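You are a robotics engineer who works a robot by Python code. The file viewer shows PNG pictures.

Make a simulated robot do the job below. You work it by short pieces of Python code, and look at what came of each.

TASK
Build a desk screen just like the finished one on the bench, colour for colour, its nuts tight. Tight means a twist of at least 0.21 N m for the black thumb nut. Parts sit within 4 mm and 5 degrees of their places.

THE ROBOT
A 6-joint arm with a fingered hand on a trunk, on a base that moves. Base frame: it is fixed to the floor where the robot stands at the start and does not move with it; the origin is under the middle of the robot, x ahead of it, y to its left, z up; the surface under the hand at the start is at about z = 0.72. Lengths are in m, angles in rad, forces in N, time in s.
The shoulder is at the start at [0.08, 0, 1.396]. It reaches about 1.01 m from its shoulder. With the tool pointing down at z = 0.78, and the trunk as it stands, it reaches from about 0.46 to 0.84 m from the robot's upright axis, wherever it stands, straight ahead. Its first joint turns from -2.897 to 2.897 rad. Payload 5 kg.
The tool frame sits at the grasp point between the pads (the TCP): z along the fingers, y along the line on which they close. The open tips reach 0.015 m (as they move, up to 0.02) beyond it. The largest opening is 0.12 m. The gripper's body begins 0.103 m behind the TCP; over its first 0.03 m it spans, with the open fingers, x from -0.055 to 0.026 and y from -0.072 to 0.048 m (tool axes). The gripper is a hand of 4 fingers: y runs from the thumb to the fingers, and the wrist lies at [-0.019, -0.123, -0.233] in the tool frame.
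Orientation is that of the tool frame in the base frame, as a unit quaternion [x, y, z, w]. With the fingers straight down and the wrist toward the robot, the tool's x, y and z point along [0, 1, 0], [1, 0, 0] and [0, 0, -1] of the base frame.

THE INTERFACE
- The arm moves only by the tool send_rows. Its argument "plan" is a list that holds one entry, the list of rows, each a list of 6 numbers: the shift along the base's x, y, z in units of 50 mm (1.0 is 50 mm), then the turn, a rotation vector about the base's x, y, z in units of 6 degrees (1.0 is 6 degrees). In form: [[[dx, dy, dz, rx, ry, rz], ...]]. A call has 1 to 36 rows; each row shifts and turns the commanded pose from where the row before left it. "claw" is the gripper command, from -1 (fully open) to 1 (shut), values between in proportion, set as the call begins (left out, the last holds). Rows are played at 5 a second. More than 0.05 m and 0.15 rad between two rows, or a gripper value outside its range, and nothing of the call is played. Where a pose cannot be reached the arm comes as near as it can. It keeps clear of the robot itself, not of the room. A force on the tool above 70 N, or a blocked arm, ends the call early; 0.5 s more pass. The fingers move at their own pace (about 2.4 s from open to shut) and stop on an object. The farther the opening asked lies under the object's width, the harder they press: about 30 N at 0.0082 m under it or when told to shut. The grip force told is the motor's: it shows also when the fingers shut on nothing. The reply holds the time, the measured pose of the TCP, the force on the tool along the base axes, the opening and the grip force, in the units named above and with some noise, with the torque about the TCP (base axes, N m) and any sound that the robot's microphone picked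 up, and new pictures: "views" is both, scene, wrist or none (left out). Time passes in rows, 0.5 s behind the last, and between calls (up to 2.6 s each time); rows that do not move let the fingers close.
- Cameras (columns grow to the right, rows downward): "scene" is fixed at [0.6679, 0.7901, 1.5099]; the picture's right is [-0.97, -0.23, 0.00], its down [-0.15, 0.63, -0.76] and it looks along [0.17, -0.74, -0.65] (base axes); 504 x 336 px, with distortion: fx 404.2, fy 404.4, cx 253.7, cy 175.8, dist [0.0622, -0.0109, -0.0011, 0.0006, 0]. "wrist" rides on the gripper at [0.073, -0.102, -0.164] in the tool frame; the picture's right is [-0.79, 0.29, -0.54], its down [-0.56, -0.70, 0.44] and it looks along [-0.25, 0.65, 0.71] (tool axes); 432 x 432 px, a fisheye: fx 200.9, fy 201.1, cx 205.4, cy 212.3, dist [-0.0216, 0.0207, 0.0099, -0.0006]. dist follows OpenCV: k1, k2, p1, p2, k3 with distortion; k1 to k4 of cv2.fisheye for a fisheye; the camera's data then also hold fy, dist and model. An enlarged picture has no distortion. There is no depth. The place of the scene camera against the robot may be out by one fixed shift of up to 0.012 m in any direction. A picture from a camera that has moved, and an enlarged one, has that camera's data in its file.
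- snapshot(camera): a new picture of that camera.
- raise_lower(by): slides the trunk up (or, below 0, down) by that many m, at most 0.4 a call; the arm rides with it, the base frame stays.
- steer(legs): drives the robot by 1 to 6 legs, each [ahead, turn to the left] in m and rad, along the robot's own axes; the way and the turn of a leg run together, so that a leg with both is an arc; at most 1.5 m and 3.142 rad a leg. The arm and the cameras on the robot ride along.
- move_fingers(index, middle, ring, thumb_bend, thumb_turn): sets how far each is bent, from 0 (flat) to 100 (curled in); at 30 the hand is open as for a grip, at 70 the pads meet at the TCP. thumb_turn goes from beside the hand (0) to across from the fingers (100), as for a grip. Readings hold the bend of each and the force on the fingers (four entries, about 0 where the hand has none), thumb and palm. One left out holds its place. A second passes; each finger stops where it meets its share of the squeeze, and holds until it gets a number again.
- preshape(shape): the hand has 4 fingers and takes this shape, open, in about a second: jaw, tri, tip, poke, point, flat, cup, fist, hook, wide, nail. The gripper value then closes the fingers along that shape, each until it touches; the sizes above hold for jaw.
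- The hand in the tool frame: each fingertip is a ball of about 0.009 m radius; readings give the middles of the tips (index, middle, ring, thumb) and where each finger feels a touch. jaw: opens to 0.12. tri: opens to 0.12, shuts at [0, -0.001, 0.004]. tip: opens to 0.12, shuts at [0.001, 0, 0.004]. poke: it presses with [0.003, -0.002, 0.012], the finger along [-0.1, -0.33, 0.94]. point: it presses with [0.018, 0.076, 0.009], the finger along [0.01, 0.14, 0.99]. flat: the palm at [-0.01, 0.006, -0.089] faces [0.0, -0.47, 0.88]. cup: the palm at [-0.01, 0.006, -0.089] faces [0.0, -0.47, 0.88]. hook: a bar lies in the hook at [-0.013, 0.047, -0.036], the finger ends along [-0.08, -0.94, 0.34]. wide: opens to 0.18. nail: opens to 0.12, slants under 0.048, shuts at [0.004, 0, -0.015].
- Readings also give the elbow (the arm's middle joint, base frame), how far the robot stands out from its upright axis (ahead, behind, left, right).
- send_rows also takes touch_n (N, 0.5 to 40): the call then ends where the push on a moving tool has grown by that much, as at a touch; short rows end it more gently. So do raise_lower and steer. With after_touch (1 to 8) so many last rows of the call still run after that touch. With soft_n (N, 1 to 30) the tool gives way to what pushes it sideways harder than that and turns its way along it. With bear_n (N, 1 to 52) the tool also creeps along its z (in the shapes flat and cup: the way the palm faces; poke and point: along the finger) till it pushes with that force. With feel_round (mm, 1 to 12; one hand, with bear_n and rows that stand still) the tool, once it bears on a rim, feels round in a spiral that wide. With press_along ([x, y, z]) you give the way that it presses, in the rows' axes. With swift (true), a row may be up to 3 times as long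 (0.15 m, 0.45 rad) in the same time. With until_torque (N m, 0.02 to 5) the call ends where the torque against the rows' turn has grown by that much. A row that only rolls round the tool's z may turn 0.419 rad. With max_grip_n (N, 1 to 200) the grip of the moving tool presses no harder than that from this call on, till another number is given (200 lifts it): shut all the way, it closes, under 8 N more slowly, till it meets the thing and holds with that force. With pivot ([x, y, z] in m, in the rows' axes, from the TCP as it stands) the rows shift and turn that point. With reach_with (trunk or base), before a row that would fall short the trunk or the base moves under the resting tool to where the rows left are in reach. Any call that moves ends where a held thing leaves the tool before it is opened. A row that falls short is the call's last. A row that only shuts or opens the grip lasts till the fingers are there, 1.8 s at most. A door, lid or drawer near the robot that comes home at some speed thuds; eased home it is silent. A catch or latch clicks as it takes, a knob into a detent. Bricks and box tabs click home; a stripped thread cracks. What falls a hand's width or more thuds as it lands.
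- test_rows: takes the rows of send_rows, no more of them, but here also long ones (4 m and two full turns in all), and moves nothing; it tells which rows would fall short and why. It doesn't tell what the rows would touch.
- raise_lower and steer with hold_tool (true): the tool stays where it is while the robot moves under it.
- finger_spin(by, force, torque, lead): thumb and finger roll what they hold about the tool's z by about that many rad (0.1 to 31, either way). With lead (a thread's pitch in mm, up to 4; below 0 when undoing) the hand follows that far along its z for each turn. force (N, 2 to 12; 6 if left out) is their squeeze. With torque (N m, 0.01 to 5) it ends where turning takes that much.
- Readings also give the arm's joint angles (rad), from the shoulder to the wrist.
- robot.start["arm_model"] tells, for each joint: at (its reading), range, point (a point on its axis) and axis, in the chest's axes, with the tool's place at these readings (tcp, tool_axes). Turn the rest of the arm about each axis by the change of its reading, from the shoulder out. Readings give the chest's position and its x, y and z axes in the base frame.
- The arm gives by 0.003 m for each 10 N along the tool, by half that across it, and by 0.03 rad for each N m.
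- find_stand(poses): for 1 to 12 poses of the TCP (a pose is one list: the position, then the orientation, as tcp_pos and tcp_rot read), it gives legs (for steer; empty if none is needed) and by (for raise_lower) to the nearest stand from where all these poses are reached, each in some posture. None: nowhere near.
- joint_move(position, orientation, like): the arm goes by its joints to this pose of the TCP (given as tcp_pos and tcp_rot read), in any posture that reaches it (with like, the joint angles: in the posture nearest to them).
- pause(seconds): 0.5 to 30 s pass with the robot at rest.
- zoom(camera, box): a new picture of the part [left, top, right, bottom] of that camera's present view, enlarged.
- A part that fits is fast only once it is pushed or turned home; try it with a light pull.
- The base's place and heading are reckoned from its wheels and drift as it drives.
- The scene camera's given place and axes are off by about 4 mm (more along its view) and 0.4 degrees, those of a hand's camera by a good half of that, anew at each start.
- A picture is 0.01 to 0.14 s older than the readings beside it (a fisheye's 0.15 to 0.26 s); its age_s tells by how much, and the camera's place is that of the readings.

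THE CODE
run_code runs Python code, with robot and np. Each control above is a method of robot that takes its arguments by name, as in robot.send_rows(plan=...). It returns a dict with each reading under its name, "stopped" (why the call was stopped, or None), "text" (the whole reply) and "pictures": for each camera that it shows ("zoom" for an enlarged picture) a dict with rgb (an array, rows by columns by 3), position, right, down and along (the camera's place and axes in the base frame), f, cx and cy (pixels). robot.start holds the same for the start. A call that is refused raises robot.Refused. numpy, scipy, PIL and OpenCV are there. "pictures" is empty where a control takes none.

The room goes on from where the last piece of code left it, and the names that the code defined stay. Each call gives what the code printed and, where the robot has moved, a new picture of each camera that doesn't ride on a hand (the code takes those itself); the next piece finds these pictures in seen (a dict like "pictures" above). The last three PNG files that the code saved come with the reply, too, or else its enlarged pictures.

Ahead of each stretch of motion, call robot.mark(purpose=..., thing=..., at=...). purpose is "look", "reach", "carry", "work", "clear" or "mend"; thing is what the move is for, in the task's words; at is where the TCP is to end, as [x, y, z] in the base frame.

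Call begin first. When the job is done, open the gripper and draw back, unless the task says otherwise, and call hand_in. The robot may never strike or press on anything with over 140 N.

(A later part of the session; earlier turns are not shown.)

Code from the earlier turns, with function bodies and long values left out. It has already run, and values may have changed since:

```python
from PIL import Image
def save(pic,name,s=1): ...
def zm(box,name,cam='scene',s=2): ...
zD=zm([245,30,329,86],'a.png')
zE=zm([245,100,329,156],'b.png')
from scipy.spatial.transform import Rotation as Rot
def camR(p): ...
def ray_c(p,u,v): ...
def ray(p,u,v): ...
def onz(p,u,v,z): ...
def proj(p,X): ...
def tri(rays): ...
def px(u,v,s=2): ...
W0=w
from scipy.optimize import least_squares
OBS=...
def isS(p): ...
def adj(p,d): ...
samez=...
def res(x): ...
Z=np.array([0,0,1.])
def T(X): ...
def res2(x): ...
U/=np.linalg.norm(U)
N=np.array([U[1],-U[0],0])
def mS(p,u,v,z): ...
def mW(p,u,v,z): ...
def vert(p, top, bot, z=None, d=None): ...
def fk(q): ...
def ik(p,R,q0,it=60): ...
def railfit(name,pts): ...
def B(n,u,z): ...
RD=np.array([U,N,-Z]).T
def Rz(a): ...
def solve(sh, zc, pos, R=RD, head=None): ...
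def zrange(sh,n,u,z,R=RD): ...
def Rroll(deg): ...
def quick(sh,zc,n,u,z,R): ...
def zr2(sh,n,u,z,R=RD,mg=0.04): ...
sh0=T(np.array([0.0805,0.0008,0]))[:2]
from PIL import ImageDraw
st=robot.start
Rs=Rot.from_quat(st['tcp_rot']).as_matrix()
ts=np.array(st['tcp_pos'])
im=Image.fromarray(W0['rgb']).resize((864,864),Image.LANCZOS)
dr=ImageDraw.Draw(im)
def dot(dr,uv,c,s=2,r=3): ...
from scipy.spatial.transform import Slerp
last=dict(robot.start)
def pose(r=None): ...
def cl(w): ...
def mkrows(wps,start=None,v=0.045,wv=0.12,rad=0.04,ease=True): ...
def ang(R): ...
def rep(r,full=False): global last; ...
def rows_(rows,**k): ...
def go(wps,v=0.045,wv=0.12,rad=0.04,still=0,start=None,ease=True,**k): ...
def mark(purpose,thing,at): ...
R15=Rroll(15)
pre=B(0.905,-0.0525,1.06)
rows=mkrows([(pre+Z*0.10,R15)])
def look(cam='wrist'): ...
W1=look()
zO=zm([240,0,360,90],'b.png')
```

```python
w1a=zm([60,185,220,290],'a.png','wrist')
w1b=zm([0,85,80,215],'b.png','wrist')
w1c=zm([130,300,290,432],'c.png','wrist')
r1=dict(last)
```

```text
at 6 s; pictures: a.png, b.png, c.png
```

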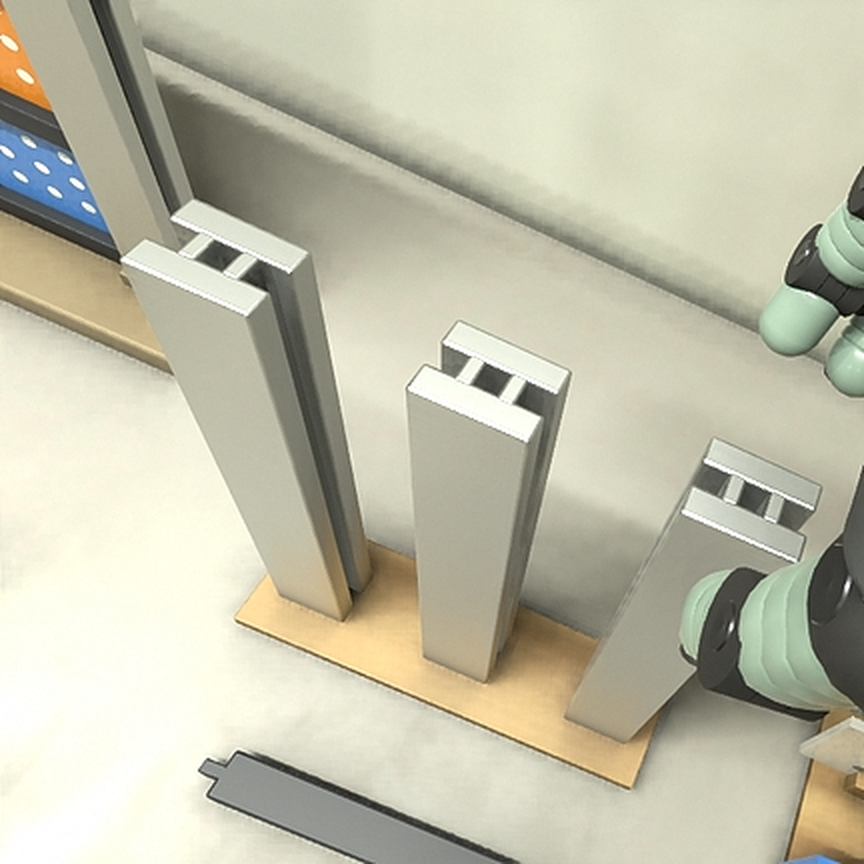

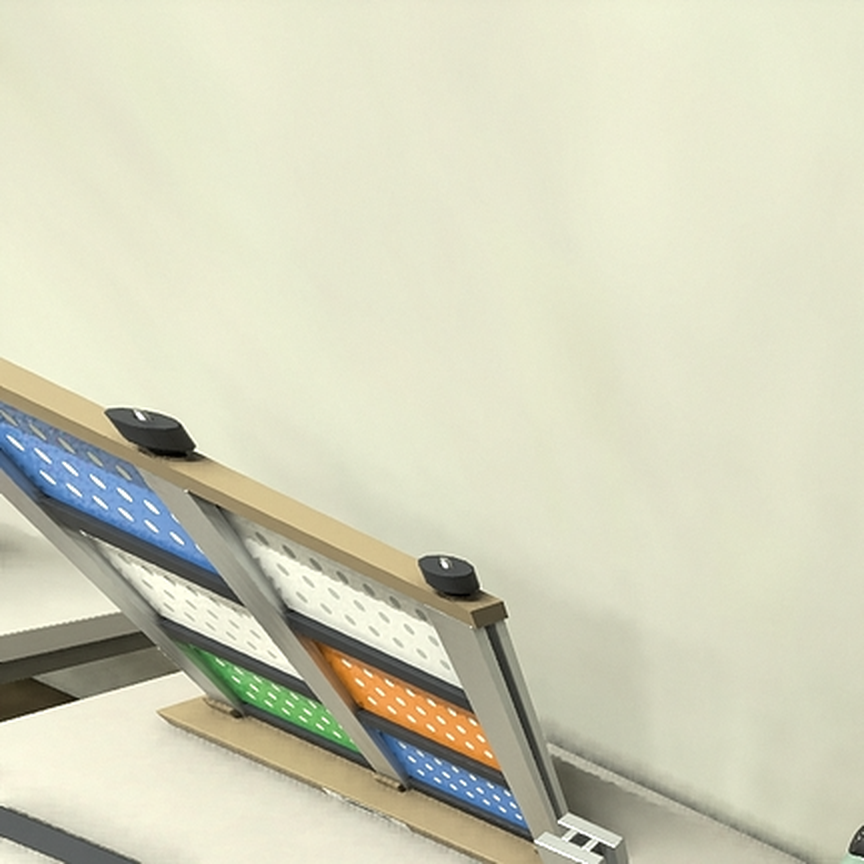

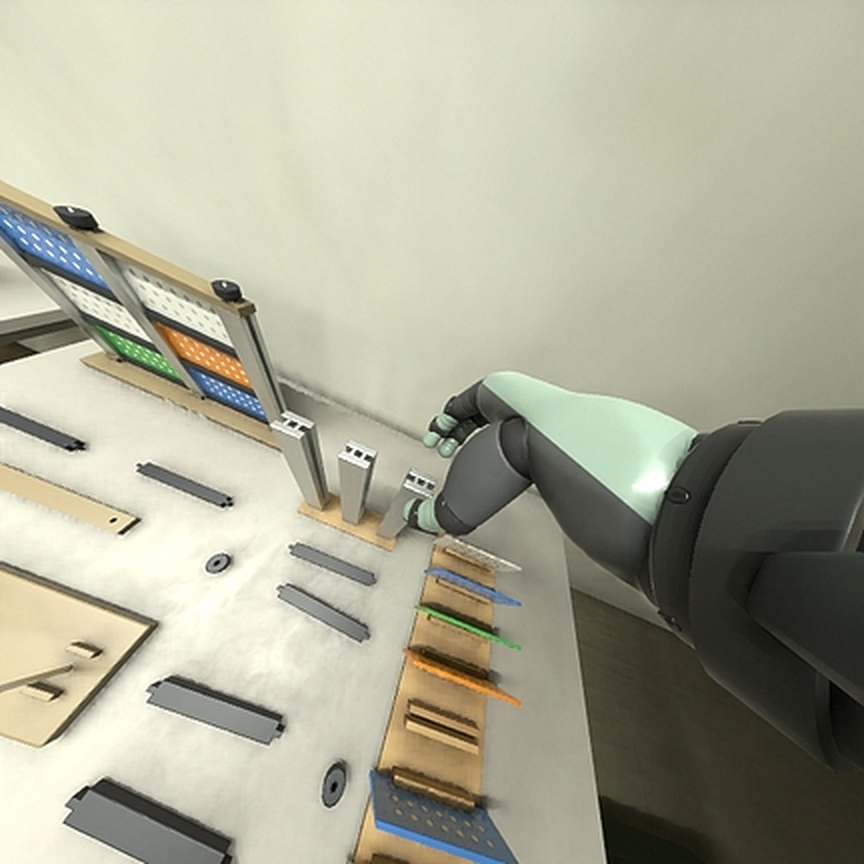

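```python
w1d=zm([165,200,245,310],'a.png','wrist')
w1e=zm([0,225,100,345],'b.png','wrist')
```

```text
at 6 s; pictures: a.png, b.png
```

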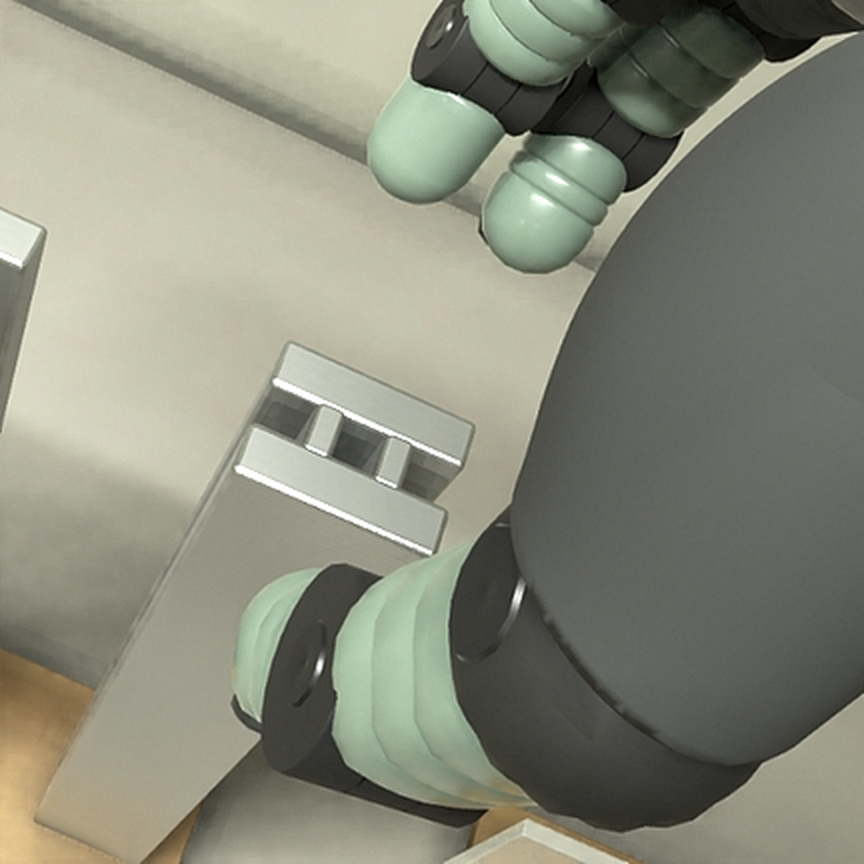

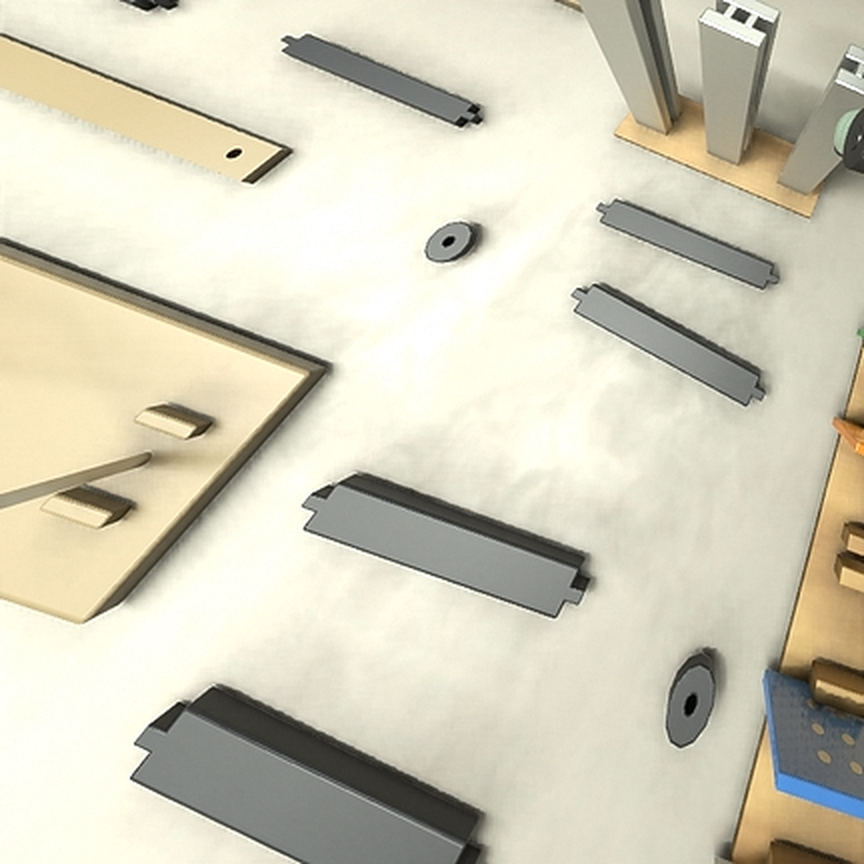

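```python
def add(n,*o): OBS.setdefault(n,[]).extend(o)
add('h3',(w1e,234,153));add('nutB',(w1e,448,241));add('nutC',(w1e,690,704));add('r3b',(w1e,143,458));add('barFR',(w1e,287,150));add('barNR',(w1e,244,182))
for n,s,wv in [('L',[(239,341),(324,368),(411,320),(331,292)],[(w1a,193,198),(w1a,121,260),(w1a,248,316),(w1a,309,250)]),
               ('M',[(435,233),(519,258),(598,213),(521,188)],[(w1a,459,319),(w1a,406,390),(w1a,528,443),(w1a,571,370)]),
               ('R',[(613,133),(697,156),(772,116),(694,92)],[(w1d,288,341),(w1d,235,469),(w1d,432,555),(w1d,475,422)])]:
    for k in range(4): add('P%s%d'%(n,k),(zD,*s[k]),wv[k])
add('PLb1',(zE,294,534),(w1a,279,596));add('PLb2',(zE,369,476),(w1a,345,622));add('PMb1',(zE,461,405),(w1a,423,657));add('PRb1',(zE,616,286),(w1a,565,718));add('PRb2',(zE,683,236),(w1a,624,743))
samez+= [['P%s%d'%(n,k) for n in 'LMR' for k in range(4)],['PLb1','PLb2','PMb1','PRb1','PRb2']]
p1,R1=pose(r1);ft=np.array(r1['fingertips'])
KN=[(p1+R1@ft[0],[(w1d,420,150),(zO,452,188)]),(p1+R1@ft[1],[(w1d,537,218),(zO,482,186)]),(p1+R1@ft[3],[(zO,632,232)])]
def adjc(p,d):
    q=dict(p);M0=camR(p);M=M0@Rot.from_rotvec(d[3:]).as_matrix()
    q['position']=np.array(p['position'])+M0@d[:3];q['right'],q['down'],q['along']=M.T;return q
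def vid(p): return 0 if p['position'][0]<0.45 else 1
names=list(OBS)
X0=np.array([tri([ray(p,*px(u,v)) for p,u,v in OBS[n]])[0] for n in names])
def res3(x):
    ds,dm,dv=x[:6],x[6:12],x[12:24].reshape(2,6);X=dict(zip(names,x[24:].reshape(-1,3)));r=[];C={}
    def cam(p):
        if id(p) not in C: C[id(p)]=adj(p,ds) if isS(p) else adj(adjc(p,dm),dv[vid(p)])
        return C[id(p)]
    for n in names:
        for p,u,v in OBS[n]: r+=list((proj(cam(p),X[n])[0]-px(u,v))/(1.5 if n.endswith('t') or p is w1d else 0.7))
    for Xk,o in KN:
        for p,u,v in o: r+=list((proj(cam(p),Xk)[0]-px(u,v))/(3 if p is w1d else 1.5))
    r+=list(ds[:3]/0.008)+list(ds[3:]/0.006)+list(dm[:3]/0.002)+list(dm[3:]/0.004)+list(dv[:,:3].ravel()/0.0004)+list(dv[:,3:].ravel()/0.001)
    for g in samez:
        z=np.array([X[n][2] for n in g]); r+=list((z-z.mean())/0.0003)
    for i in '123': r+=list((X['r%st'%i]-X['r%sb'%i])[:2]/0.0005)
    r+=[(np.linalg.norm(X[a]-X[b])-L)/0.0006 for a,b,L in [('r1b','r3b',0.4),('h1','h3',0.4),('d1','d7',0.32),('d2','d8',0.32)]]
    return np.array(r)
s3=least_squares(res3,np.r_[np.zeros(24),X0.ravel()],x_scale=0.001)
dS,dM=s3.x[:6],s3.x[6:12];print(dS,dM,s3.x[12:24],np.sqrt(np.mean(s3.fun**2)))
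cov=np.linalg.inv(s3.jac.T@s3.jac);print(np.sqrt(np.diag(cov))[:12])
P=dict(zip(names,s3.x[24:].reshape(-1,3)))
uu=P['r1b']-P['r3b'];print('row yaw vs U',np.degrees(np.arctan2(-uu@N,uu@U)),np.linalg.norm(uu))
for n in ['h1','h2','h3','nutA','nutB','nutC','r1b','r2b','r3b','r1t','r2t','r3t','pw1L','pw1R','pw2R','d1','d7','d9','PLb1','PRb1']: print(n,T(P[n]))
for n in 'LMR': print(n,T(np.mean([P['P%s%d'%(n,k)] for k in range(4)],0)),[T(P['P%s%d'%(n,k)])[:2] for k in range(4)])
for Xk,o in KN:
    print([ (proj(adj(p,dS) if isS(p) else adjc(p,dM),Xk)[0]-px(u,v)).round(1) for p,u,v in o])
```

```text
[-0.0032  0.005  -0.002  -0.0032  0.0014  0.0077] [-0.0006  0.0027  0.0003 -0.0003  0.0004  0.0037] [-0.0001  0.0001  0.0002 -0.0001  0.0002 -0.0003 -0.     -0.     -0.0003  0.0001 -0.0004  0.    ] 0.6981536841459702
[0.0025 0.0015 0.0015 0.001  0.0011 0.0019 0.0008 0.0007 0.0011 0.0013 0.0017 0.0015]
row yaw vs U -0.015945415721531544 0.40022614127943856
h1 [0.7635 0.7658 0.7325]
h2 [0.7648 0.5656 0.7325]
h3 [0.7658 0.3661 0.7328]
nutA [0.8415 0.7599 0.7371]
nutB [0.7652 0.187  0.7372]
nutC [ 0.6161 -0.121   0.7373]
r1b [0.6335 0.6365 0.7412]
r2b [0.6339 0.4359 0.7414]
r3b [0.6334 0.2363 0.7415]
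r1t [0.6331 0.637  1.0638]
r2t [0.6339 0.4361 1.0631]
r3t [0.6334 0.2363 1.0629]
pw1L [ 0.5714 -0.1628  0.8093]
pw1R [ 0.5716 -0.3407  0.8093]
pw2R [ 0.9309 -0.3405  0.8092]
d1 [1.0272 0.6467 1.0093]
d7 [1.0283 0.3268 1.0093]
d9 [1.0278 0.6465 0.7765]
PLb1 [0.898  0.1243 0.7294]
PRb1 [ 0.8986 -0.0358  0.7292]
L [0.9107 0.107  1.0178] [array([0.9233, 0.1248]), array([0.8983, 0.1244]), array([0.8984, 0.0895]), array([0.9227, 0.0896])]
M [0.9107 0.0269 1.0178] [array([0.9235, 0.0445]), array([0.898 , 0.0444]), array([0.8984, 0.0095]), array([0.9227, 0.0093])]
R [ 0.911  -0.053   1.0177] [array([ 0.9238, -0.0351]), array([ 0.8987, -0.0357]), array([ 0.8985, -0.0703]), array([ 0.9231, -0.0707])]
[array([ 1.8, -1.3]), array([1. , 1.4])]
[array([-2.7,  0.9]), array([0.1, 1.1])]
[array([ 0.4, -1.2])]
at 6 s; pictures: none, as the robot has not moved
```

```python
r=go([(B(0.9112,-0.054,1.035),R15),(B(0.9112,-0.054,0.993),R15)],v=0.02,claw=cl(0.042),still=1)
print(r['fingertips'])
zP=zm([270,15,340,75],'a.png')
def zat(X,half,name=None,cam='wrist',s=2,ref=None):
    base=look(cam) if ref is None else ref
    c=proj(adjc(base,dM) if cam=='wrist' else adj(base,dS),X)[0]
    hx=half if cam=='wrist' else half*1.5
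    W_,H_=(432,432) if cam=='wrist' else (504,336)
    box=[int(max(0,c[0]-hx)),int(max(0,c[1]-half)),int(min(W_,c[0]+hx)),int(min(H_,c[1]+half))]
    z=robot.zoom(camera=cam,box=box)['pictures']['zoom']
    if name: save(z,name,s)
    return z
w2=zat(B(0.911,-0.053,1.0),45,'b.png')
```

```text
t 7.4 nuz [ 0.9109 -0.0531  0.9921] ang [15.33 -0.13 -0.2 ] F [0.5 0.3 0. ] Tq [-0.01 -0.    0.  ] w 0.0417 ff 0.1 [0.0, 0.0, 0.0, 0.0, 0.0, 0.0] zc 1.2971 stop None
  | joints allow a turn about the tool's z of: [0.873, -0.175]
[[0.0114, 0.0297, 0.0048], [-0.0129, 0.0303, 0.0047], [-0.033, -0.0078, -0.0664], [-0.0001, -0.0311, 0.0034]]
at 7 s; pictures: scene, a.png, b.png
```

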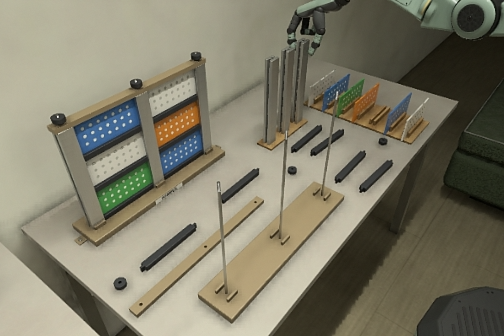

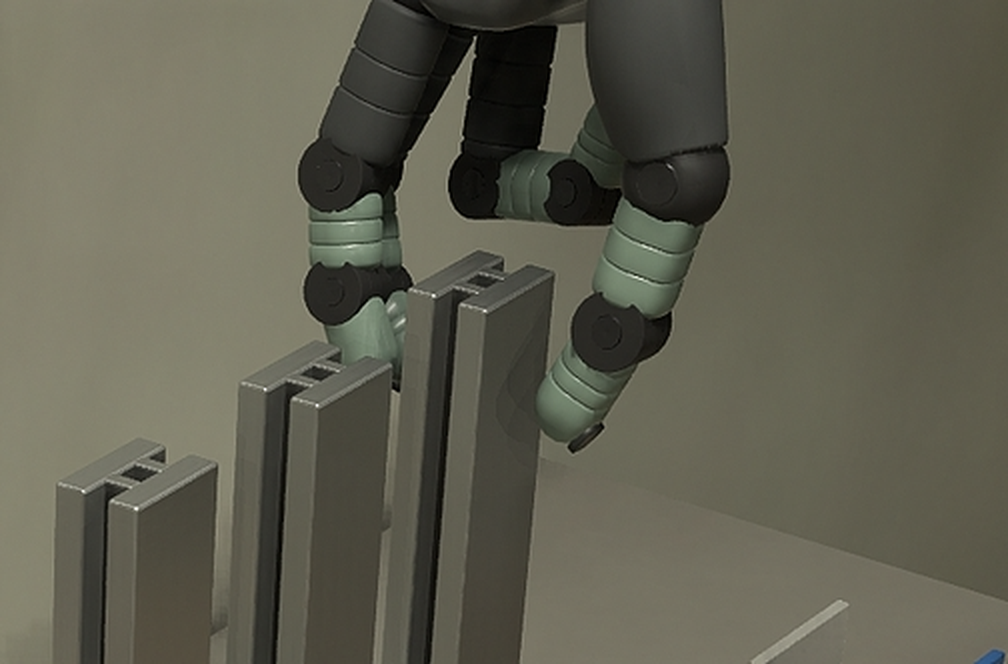

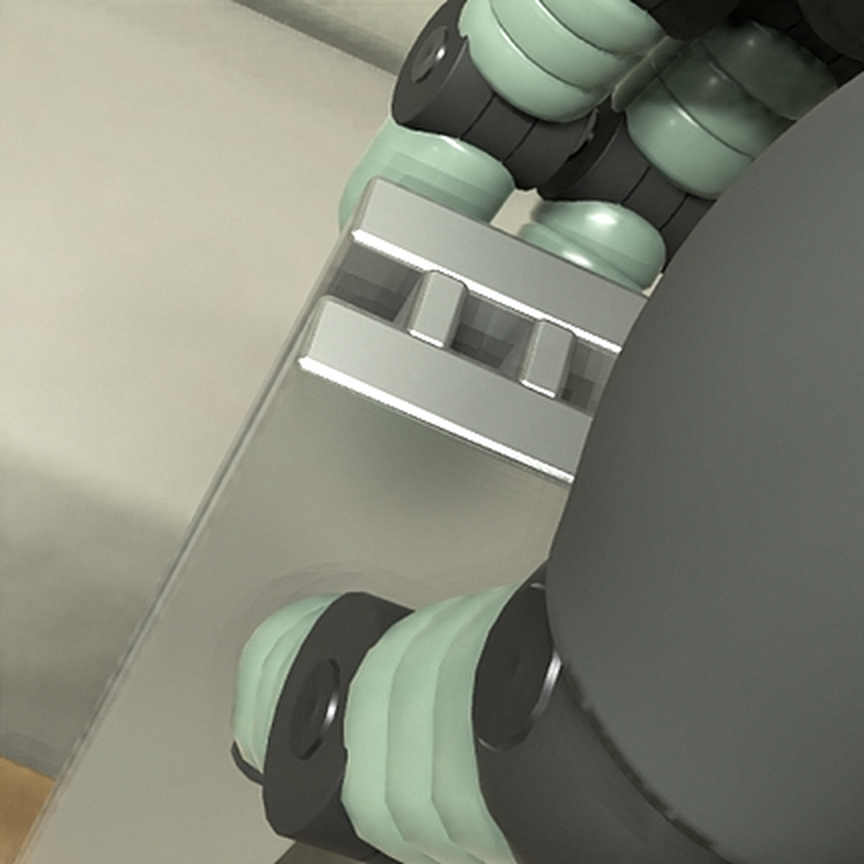

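```python
def mW(p,u,v,z): return T(onz(adjc(p,dM),*px(u,v),z))
print([mW(w2,u,v,1.0177) for u,v in [(299,362),(375,174),(322,294),(351,234),(447,347),(467,283),(520,380),(540,318),(408,330),(555,397)]])
r=rows_([[0]*6]*3,claw=1,max_grip_n=25)
print(r['fingertips'],r['bend'])
zP=zm([270,15,340,75],'a.png')
w3=zat(B(0.911,-0.053,1.0),45,'b.png')
```

```text
[array([ 0.8991, -0.0353,  1.0177]), array([ 0.9237, -0.0351,  1.0177]), array([ 0.9073, -0.0348,  1.0177]), array([ 0.9154, -0.0352,  1.0177]), array([ 0.9077, -0.0485,  1.0177]), array([ 0.9158, -0.0482,  1.0177]), array([ 0.9077, -0.0566,  1.0177]), array([ 0.9156, -0.0566,  1.0177]), array([ 0.9076, -0.0442,  1.0177]), array([ 0.9075, -0.0605,  1.0177])]
t 9.1 nuz [ 0.9108 -0.0531  0.9917] ang [15.33 -0.13 -0.2 ] F [-0.6  1.   0.1] Tq [0.   0.02 0.01] w 0.02 ff 25.1 [11.2, 11.0, 0.0, 0.1, 22.2, 0.0] zc 1.2971 stop None
  | mean force: [0.12, -0.23, -0.11]
  | touch: [[0.0124, 0.0105, 0.0051], [-0.0117, 0.0119, 0.0044], -, [0.0004, -0.0154, 0.0035]]
  | joints allow a turn about the tool's z of: [0.873, -0.175]
[[0.0121, 0.0173, 0.0034], [-0.0103, 0.0182, 0.0039], [-0.0324, -0.008, -0.0725], [-0.0002, -0.0221, 0.0028]] [65.0, 65.0, 99.0, 62.0, 100.0]
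at 9 s; pictures: scene, a.png, b.png
```

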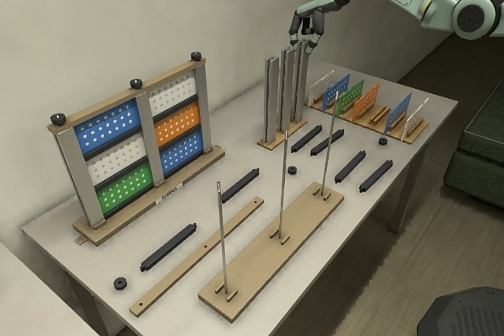

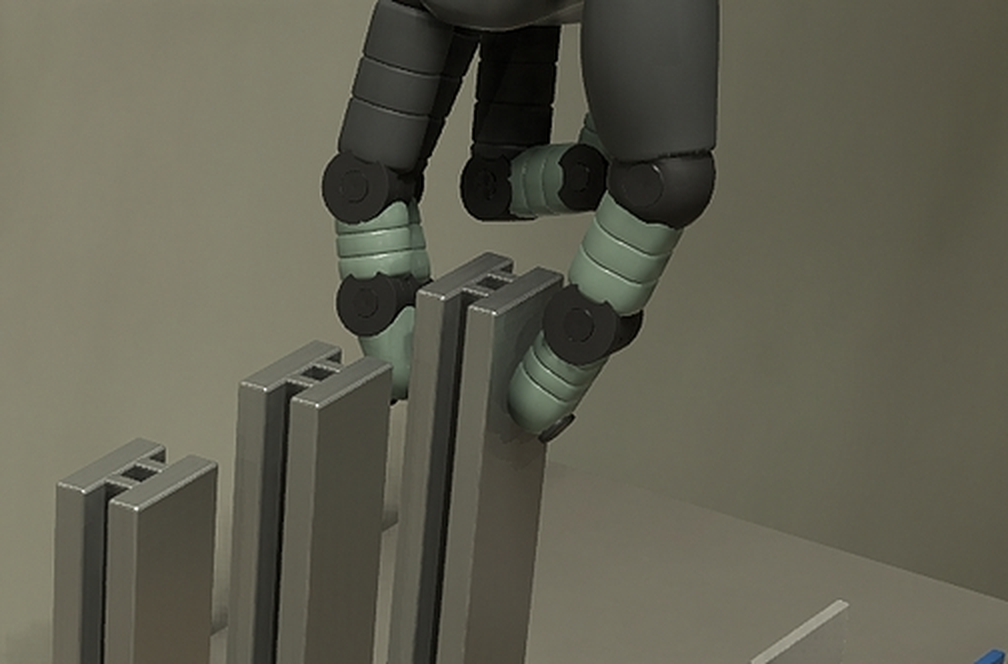

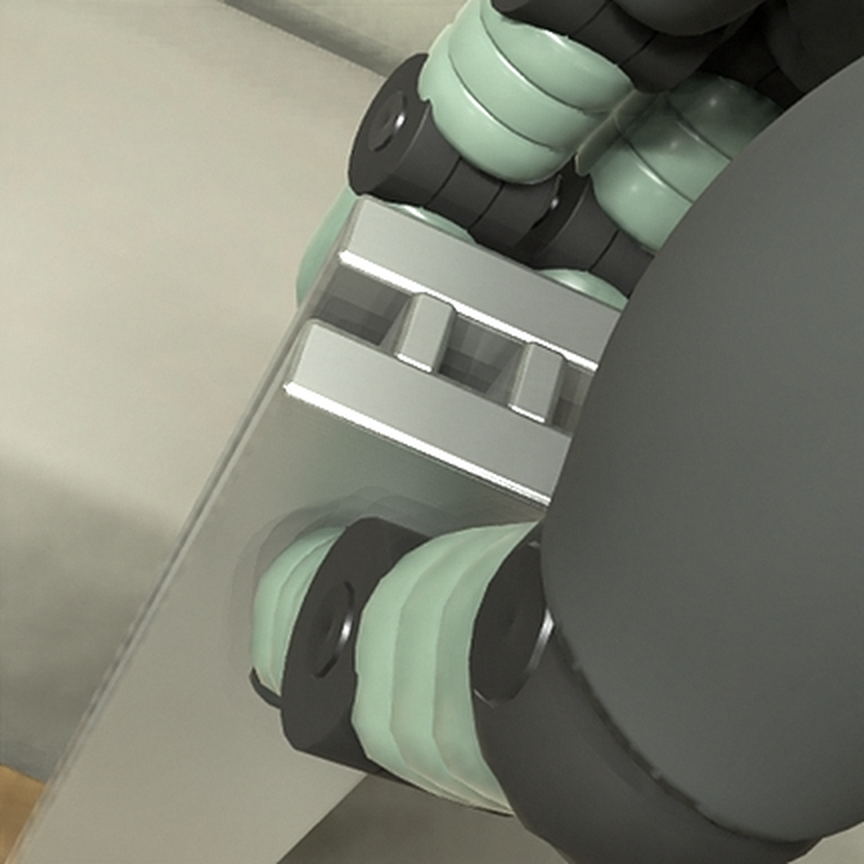

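```python
grab=pose()
mark('carry','post',B(0.634,0.436,1.005))
p,R=pose()
r=go([(p+Z*0.06,R)],v=0.018,still=2)
print(r['fingertips'])
zQ=zm([255,90,335,150],'a.png')
p,R=pose()
path=[(B(0.86,-0.05,1.16),R),(B(0.72,0.12,1.35),R),(B(0.634,0.436,1.345),R)]
print(robot.test_rows(plan=[mkrows(path,rad=0.08)])['text'])
```

```text
t 10.9 nuz [ 0.9116 -0.0547  1.0528] ang [15.24 -0.07 -0.2 ] F [-0.4 -0.3 -1.9] Tq [0.01 0.   0.01] w 0.0195 ff 25.1 [10.9, 11.1, 0.0, 0.1, 22.2, 0.1] zc 1.2984 stop None
  | mean force: [-0.06, 0.19, -1.77]
  | touch: [[0.012, 0.0109, 0.0057], [-0.0111, 0.0107, 0.0046], -, [-0.0006, -0.015, 0.0032]]
  | joints allow a turn about the tool's z of: [0.873, -0.175]
[[0.0125, 0.0165, 0.0054], [-0.0112, 0.0181, 0.005], [-0.0331, -0.0055, -0.0784], [-0.0002, -0.0221, 0.0028]]
would fall short: row 8, 9, 10, 11, 12, 13, 14, 15, 16, 17, 18 (row 8: joint 5 at its end (1 is at the shoulder); short by 0.016 m and 0.0 rad; the last pose is in reach with the trunk moved by 0.2 m; with reach_with the robot looks for a place from which the rows are in reach)
fingertips at the last pose, as now bent (base frame): [[0.78, 0.136, 1.343], [0.771, 0.115, 1.337], [0.732, 0.086, 1.411], [0.739, 0.142, 1.342]]
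at 11 s; pictures: scene, a.png
```

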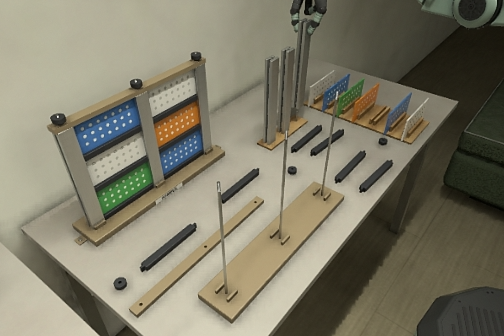

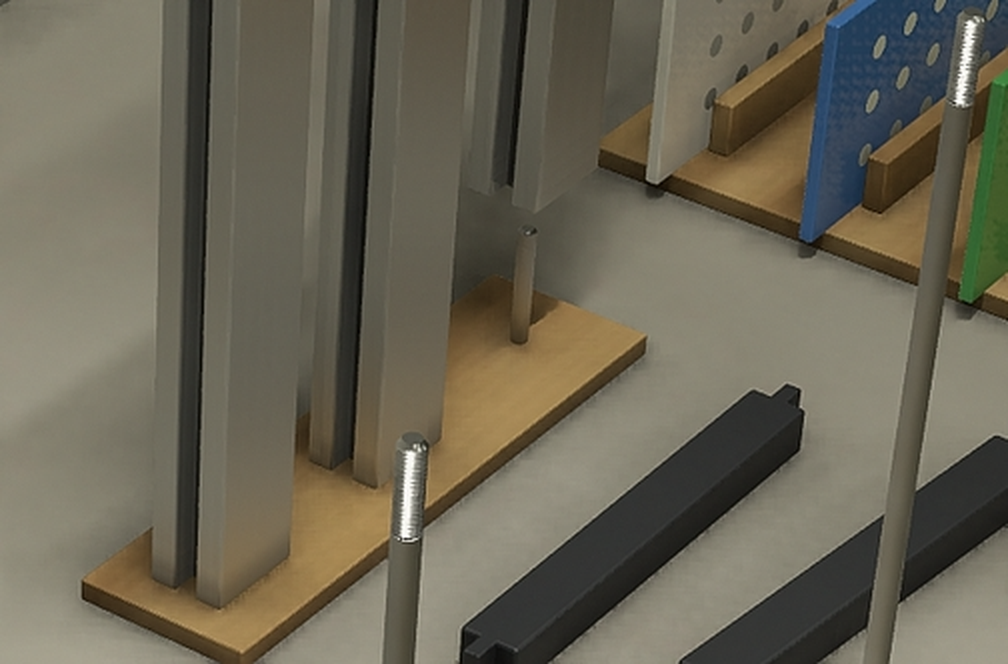

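```python
p,R=pose()
for pt in [(0.91,-0.055,1.30),(0.8,0.14,1.33),(0.72,0.3,1.345),(0.634,0.436,1.345),(0.634,0.436,1.2),(0.634,0.436,1.005)]:
    print(pt,np.round(quick(sh0,1.548,*pt,R)[:2],3))
r=rep(robot.raise_lower(by=0.25))
p,R=pose()
path=[(B(0.76,0.22,1.345),R),(B(0.634,0.436,1.345),R)]
t=robot.test_rows(plan=[mkrows(path,rad=0.1)])['text'];print(t)
```

```text
(0.91, -0.055, 1.3) [0.427 1.287]
(0.8, 0.14, 1.33) [1.277 1.718]
(0.72, 0.3, 1.345) [1.481 1.845]
(0.634, 0.436, 1.345) [1.53 1.89]
(0.634, 0.436, 1.2) [1.472 1.599]
(0.634, 0.436, 1.005) [1.144 1.117]
t 14.4 nuz [ 0.9131 -0.0553  1.3008] ang [15.24 -0.07 -0.2 ] F [ 0.1  0.4 -1.4] Tq [-0.02  0.01 -0.02] w 0.0194 ff 24.9 [11.2, 11.2, 0.0, 0.1, 22.4, 0.1] zc 1.5461 stop None
  | touch: [[0.0112, 0.0112, 0.0051], [-0.0122, 0.0109, 0.0053], -, [0.0009, -0.0142, 0.003]]
every row is in reach
fingertips at the last pose, as now bent (base frame): [[0.779, 0.135, 1.345], [0.768, 0.116, 1.339], [0.731, 0.087, 1.414], [0.739, 0.143, 1.345]]
at 14 s; pictures: scene
```

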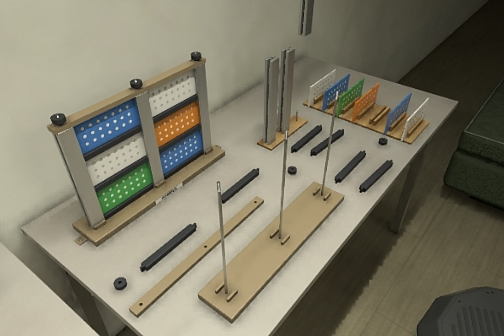

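```python
p,R=pose()
wa=zat(p-Z*0.263,22,'a.png')
wb=zat(p+Z*0.026,35,'b.png')
za=zat(p-Z*0.25,28,'c.png','scene')
```

```text
at 14 s; pictures: a.png, b.png, c.png
```

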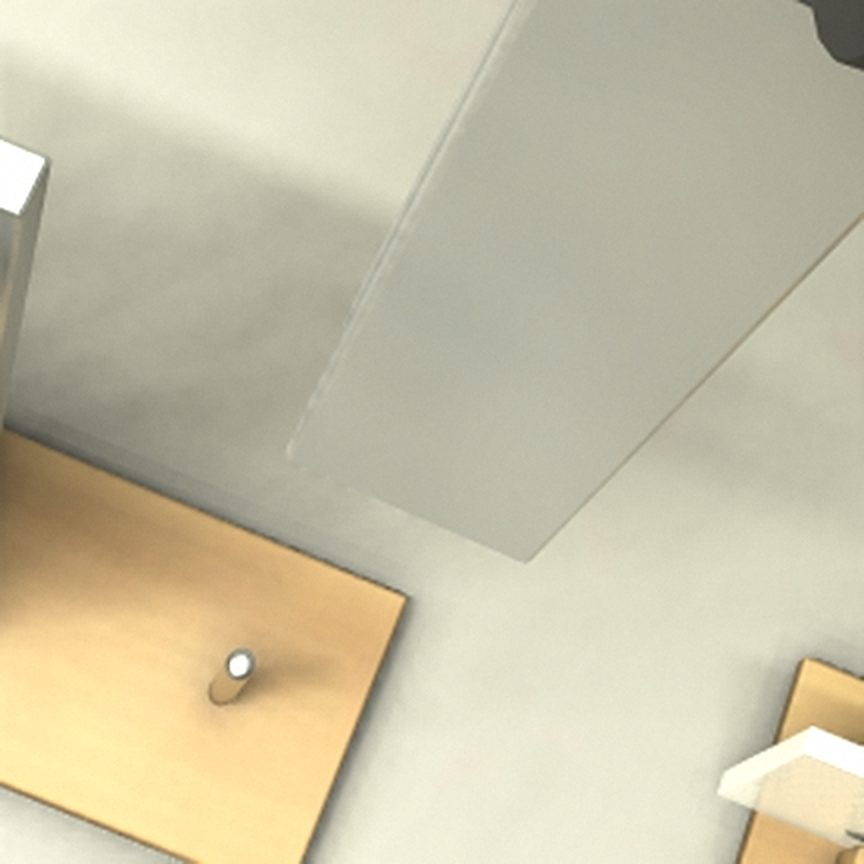

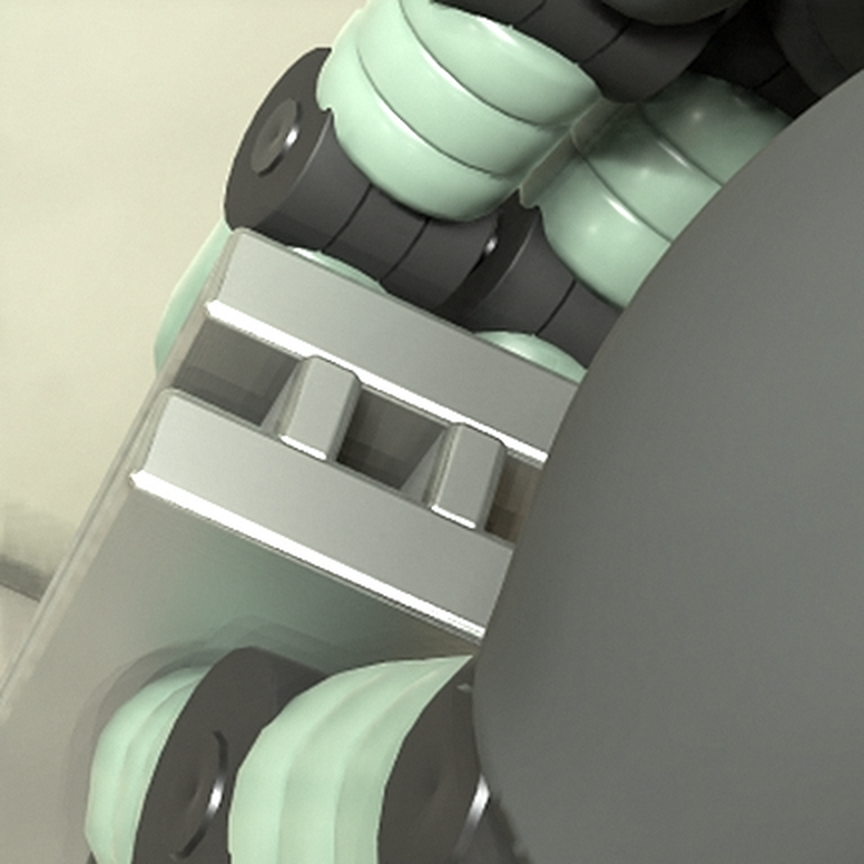

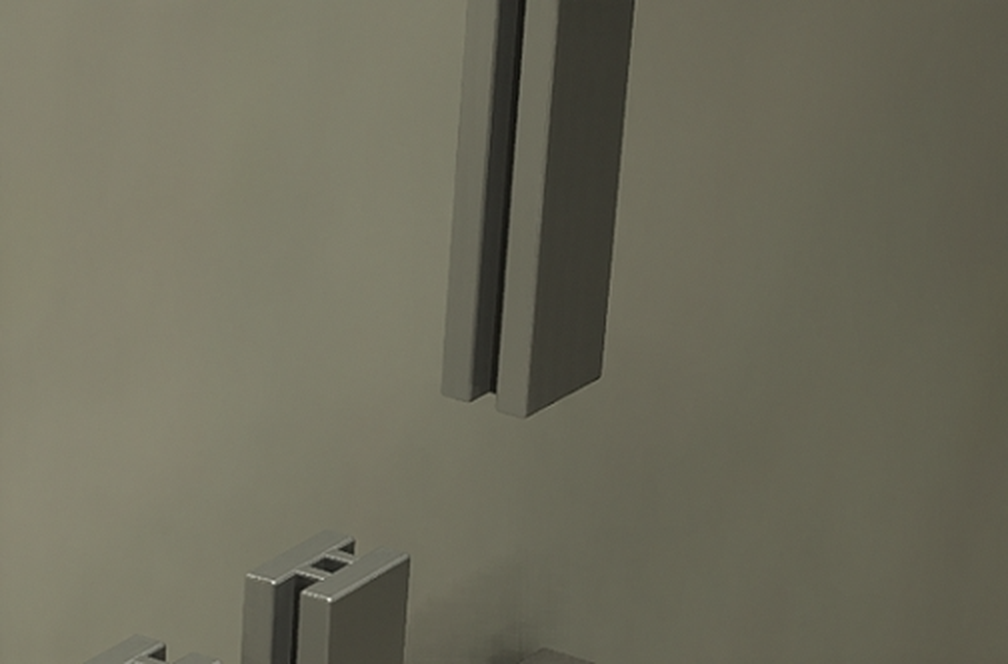

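```python
TB=np.array([N,U,Z]).T     # (n,u,z) -> base
dWorld=np.zeros(6)         # correction of the robot's frame after a drive (none yet)
def cam(p): return adj(p,dS) if isS(p) else adjc(p,dM)
def fitpose(obs,c0,prior=(0.02,0.2),verbose=True,sig=None):
    cams=[cam(o[1]) for o in obs]
    ps=np.r_[np.ones(3)*prior[0],np.ones(3)*prior[1]] if sig is None else np.array(sig)
    def f(x):
        R=Rot.from_rotvec(x[3:]).as_matrix();r=[]
        for c,(m,p,u,v) in zip(cams,obs):
            X=TB@(c0+x[:3]+R@np.array(m));d=np.linalg.norm(X-c['position'])
            r+=list((proj(c,X)[0]-px(u,v))/max(0.8,0.00025*c['f']/d))
        return np.r_[r,x/ps]
    s=least_squares(f,np.zeros(6),x_scale=0.001)
    c=c0+s.x[:3];R=Rot.from_rotvec(s.x[3:]).as_matrix()
    if verbose: print('centre',c,'lean(n,u,z) deg',np.degrees(s.x[3:]).round(2),'res',np.abs(s.fun[:-6]).reshape(-1,2).max(1).round(1))
    return c,R
hn,hu,PH=0.0123,0.0177,0.2885
def inhand(c,Rp,ps=None):
    p,R=pose() if ps is None else ps
    return R.T@(TB@c-p),R.T@TB@Rp
def tool_for(ih,c,Rp=np.eye(3)):
    R=TB@Rp@ih[1].T;return TB@np.array(c)-R@ih[0],R
p,R=pose()
c,Rp=fitpose([((-hn,hu,0),wa,285,457),((-hn,-hu,0),wa,528,563),((-hn,hu,PH),wb,129,480),((hn,hu,PH),wb,238,226),((-.004,.004,PH),wb,335,462),((.004,.004,PH),wb,361,374),((-.004,-.004,PH),wb,428,507),((.004,-.004,PH),wb,455,420),
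 ((hn,hu,0),za,441,395),((-hn,hu,0),za,526,418),((-hn,-hu,0),za,602,378)],T(p)-[0,0,0.263])
ih=inhand(c,Rp);print(T(p))
pt,Rt=tool_for(ih,(0.6339,0.436,1.075));print(T(pt),ang(Rt),quick(sh0,1.546,*T(pt),Rt)[:2])
```

```text
centre [ 0.91   -0.0544  1.038 ] lean(n,u,z) deg [-0.26  0.1  -0.44] res [1.9 1.4 1.2 0.7 0.6 1.5 0.5 0.5 1.  3.2 2.6]
[ 0.9131 -0.0553  1.3008]
[0.6366 0.434  1.3378] [15.4945 -0.1063  0.2563] (np.float64(1.5308392109687396), np.float64(1.8750131860694577))
at 14 s; pictures: none, as the robot has not moved
```

```python
pt,Rt=tool_for(ih,(0.6339,0.436,1.073))
r=go([(B(0.76,0.22,1.348),Rt),(pt+Z*0.012,Rt),(pt,Rt)],rad=0.1,v=0.04,still=1)
tip=P['r2t']
wa=zat(tip+Z*0.005,20,'a.png')
za=zat(tip+Z*0.005,20,'b.png','scene')
wb=zat(pose()[0]+Z*0.026,35,'c.png')
```

```text
t 18.3 nuz [0.6352 0.4345 1.3376] ang [15.55  0.   -0.04] F [ 0.3  0.1 -1.1] Tq [0.04 0.01 0.02] w 0.0194 ff 24.7 [11.2, 11.9, 0.0, 0.0, 23.0, 0.0] zc 1.5461 stop None
  | touch: [[0.0107, 0.0122, 0.0054], [-0.0122, 0.0113, 0.0052], -, [-0.0005, -0.0135, 0.0024]]
  | joints allow a turn about the tool's z of: [0.349, -2.269]
at 18 s; pictures: scene, a.png, b.png, c.png
```

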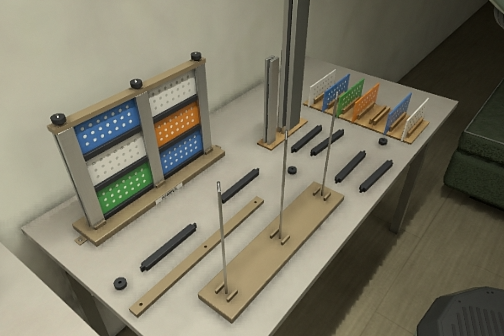

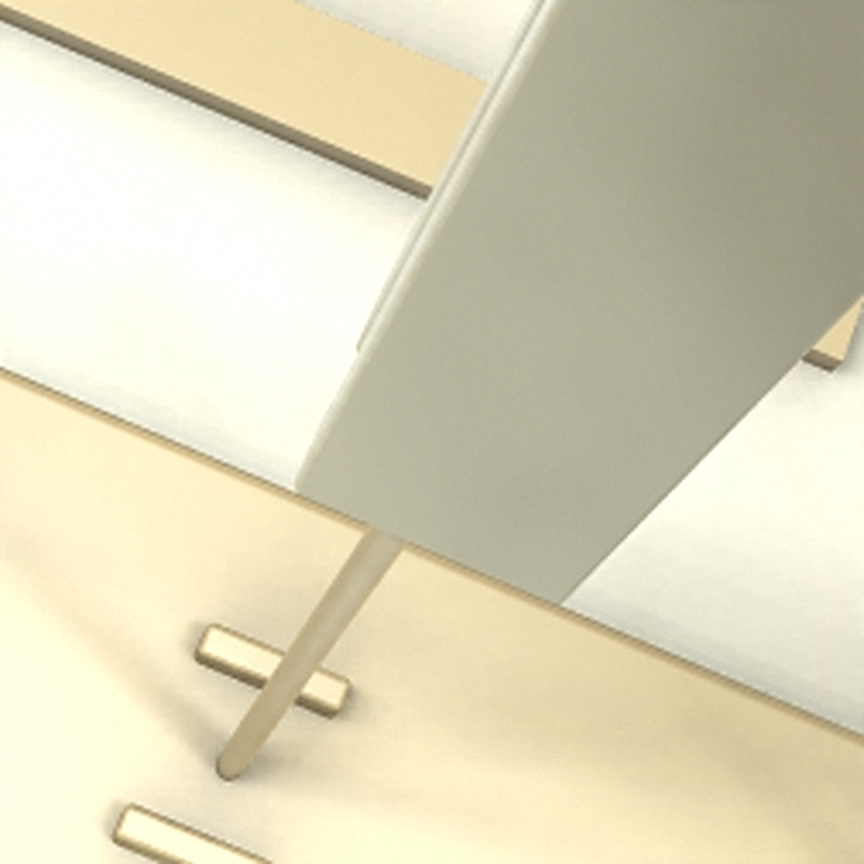

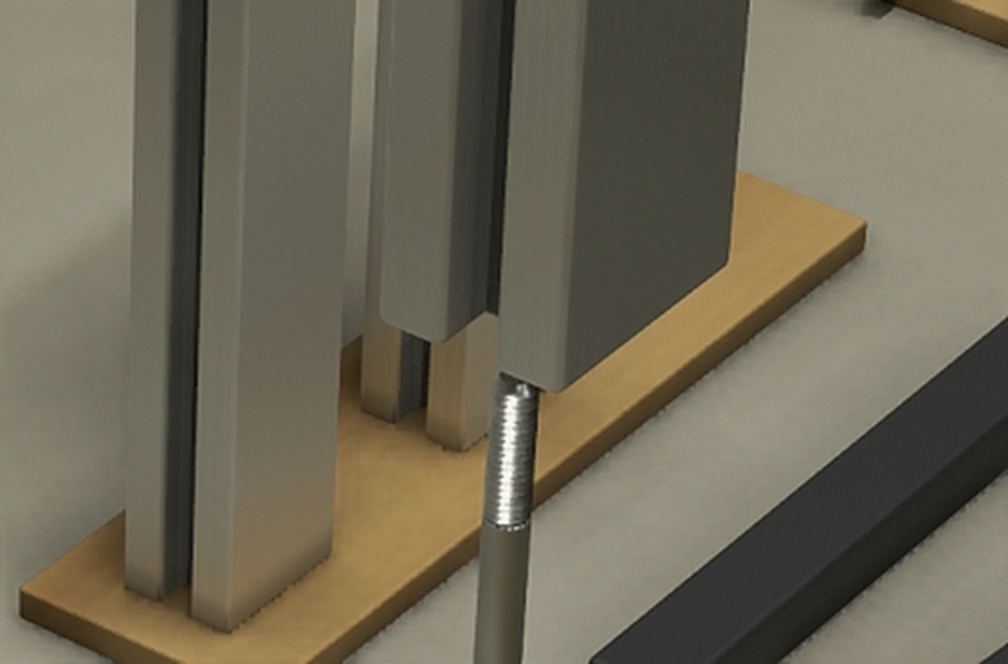

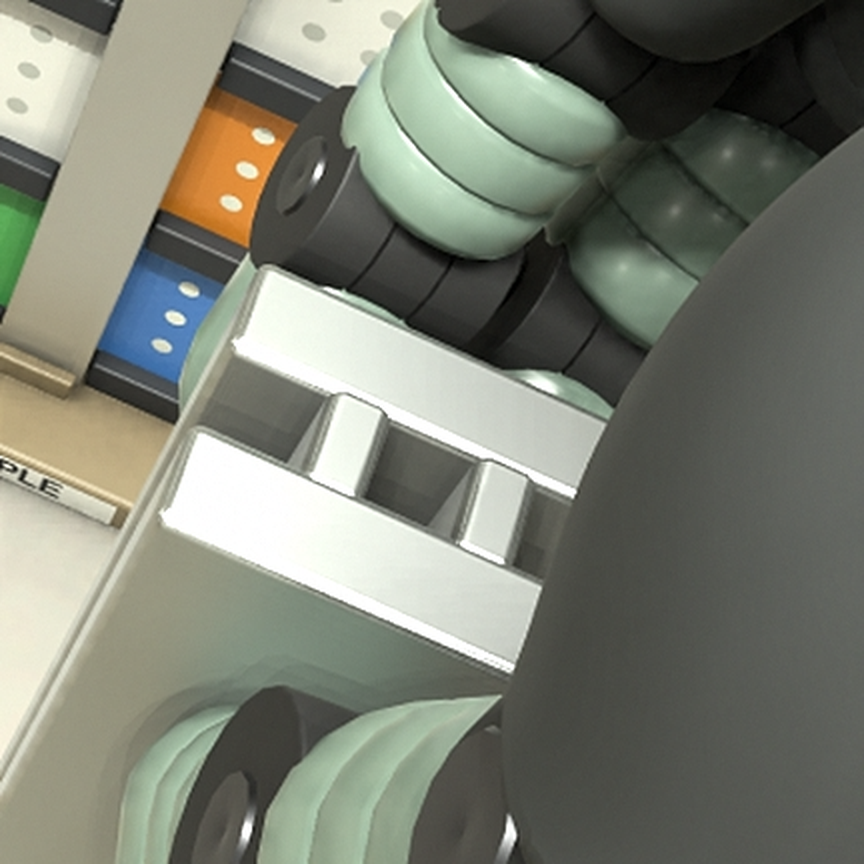

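```python
def mC(p,u,v,z): return T(onz(cam(p),*px(u,v),z))
def rodplane(p,pts,z):
    # horizontal unit normal and offset (in n,u) of the sight plane through a rod's axis, at height z
    c=cam(p);o,d1=ray(c,*px(*pts[0]));_,d2=ray(c,*px(*pts[1]));nn=T(np.cross(d1,d2));nn/=np.linalg.norm(nn[:2]);o=T(o)
    return nn[:2],nn@o-nn[2]*z
p,R=pose();cb=T(p+R@ih[0]);print('expected foot',cb)
zb_=cb[2]
cS=(mC(za,380,318,zb_)+mC(za,729,264,zb_))/2;print('scene foot',cS,mC(za,560,393,zb_))
a,b=mC(wa,296,487,zb_),mC(wa,563,603,zb_);cW=(a+b)/2+[hn,0,0];print('wrist foot',cW,a,b)
nS,oS=rodplane(za,[(516,410),(501,660)],zb_);nW,oW=rodplane(wa,[(229,768),(384,533)],zb_)
print(nS,nS@cS[:2]-oS,nW,nW@cW[:2]-oW)
print('offset',np.linalg.solve([nS,nW],[nS@cS[:2]-oS,nW@cW[:2]-oW]))
print('rod',np.linalg.solve([nS,nW],[oS,oW]),'rod base wrist',mC(wa,229,768,0.7414),'thread end',tri([ray(cam(za),*px(506,520)),(P['r2t'],Z)]))
c,Rp=fitpose([((-hn,hu,0),wa,296,487),((-hn,-hu,0),wa,563,603),((-hn,hu,PH),wb,158,517),((hn,hu,PH),wb,265,263),((-.004,.004,PH),wb,362,499),((.004,.004,PH),wb,389,411),((-.004,-.004,PH),wb,456,544),((.004,-.004,PH),wb,483,457),
 ((hn,hu,0),za,380,318),((-hn,hu,0),za,560,393),((-hn,-hu,0),za,729,264)],cb)
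```

```text
expected foot [0.6319 0.4368 1.0748]
scene foot [0.6303 0.4343 1.0748] [0.6177 0.4516 1.0748]
wrist foot [0.6303 0.4342 1.0748] [0.6182 0.4517 1.0748] [0.6179 0.4166 1.0748]
[0.8394 0.5435] -0.003777766494170387 [-0.2021 -0.9794] 0.0029060720193817557
offset [-0.003  -0.0024]
rod [0.6333 0.4365] rod base wrist [0.6332 0.4354 0.7414] thread end (array([0.7583, 0.1305, 1.0415]), [0.0, 0.0])
centre [0.6303 0.4341 1.0746] lean(n,u,z) deg [-0.    0.14 -0.2 ] res [0.6 0.8 1.  0.8 0.3 1.3 0.7 0.8 1.3 1.7 0.9]
at 18 s; pictures: none, as the robot has not moved
```

```python
def shift(dn=0,du=0,dz=0,rot=(0,0,0),n=1,still=0,**k):
    row=[float(x) for x in np.r_[B(dn,du,dz)/0.05/n,B(*rot)/6/n]]
    return rows_([row]*n+[[0]*6]*still,**k)
r=shift(0.003,0.0024,-0.007,n=2)
wa=zat(tip+Z*0.005,20,'a.png')
za=zat(tip+Z*0.005,20,'b.png','scene')
```

```text
t 19.1 nuz [0.6388 0.4367 1.3306] ang [15.57  0.    0.02] F [-0.5 -0.7 -1.6] Tq [ 0.   -0.03 -0.01] w 0.0194 ff 24.7 [11.1, 11.9, 0.0, 0.0, 23.1, 0.1] zc 1.5461 stop None
  | touch: [[0.0114, 0.0122, 0.0052], [-0.0121, 0.0112, 0.0052], -, [0.0005, -0.0141, 0.0029]]
  | joints allow a turn about the tool's z of: [0.349, -2.269]
at 19 s; pictures: scene, a.png, b.png
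```

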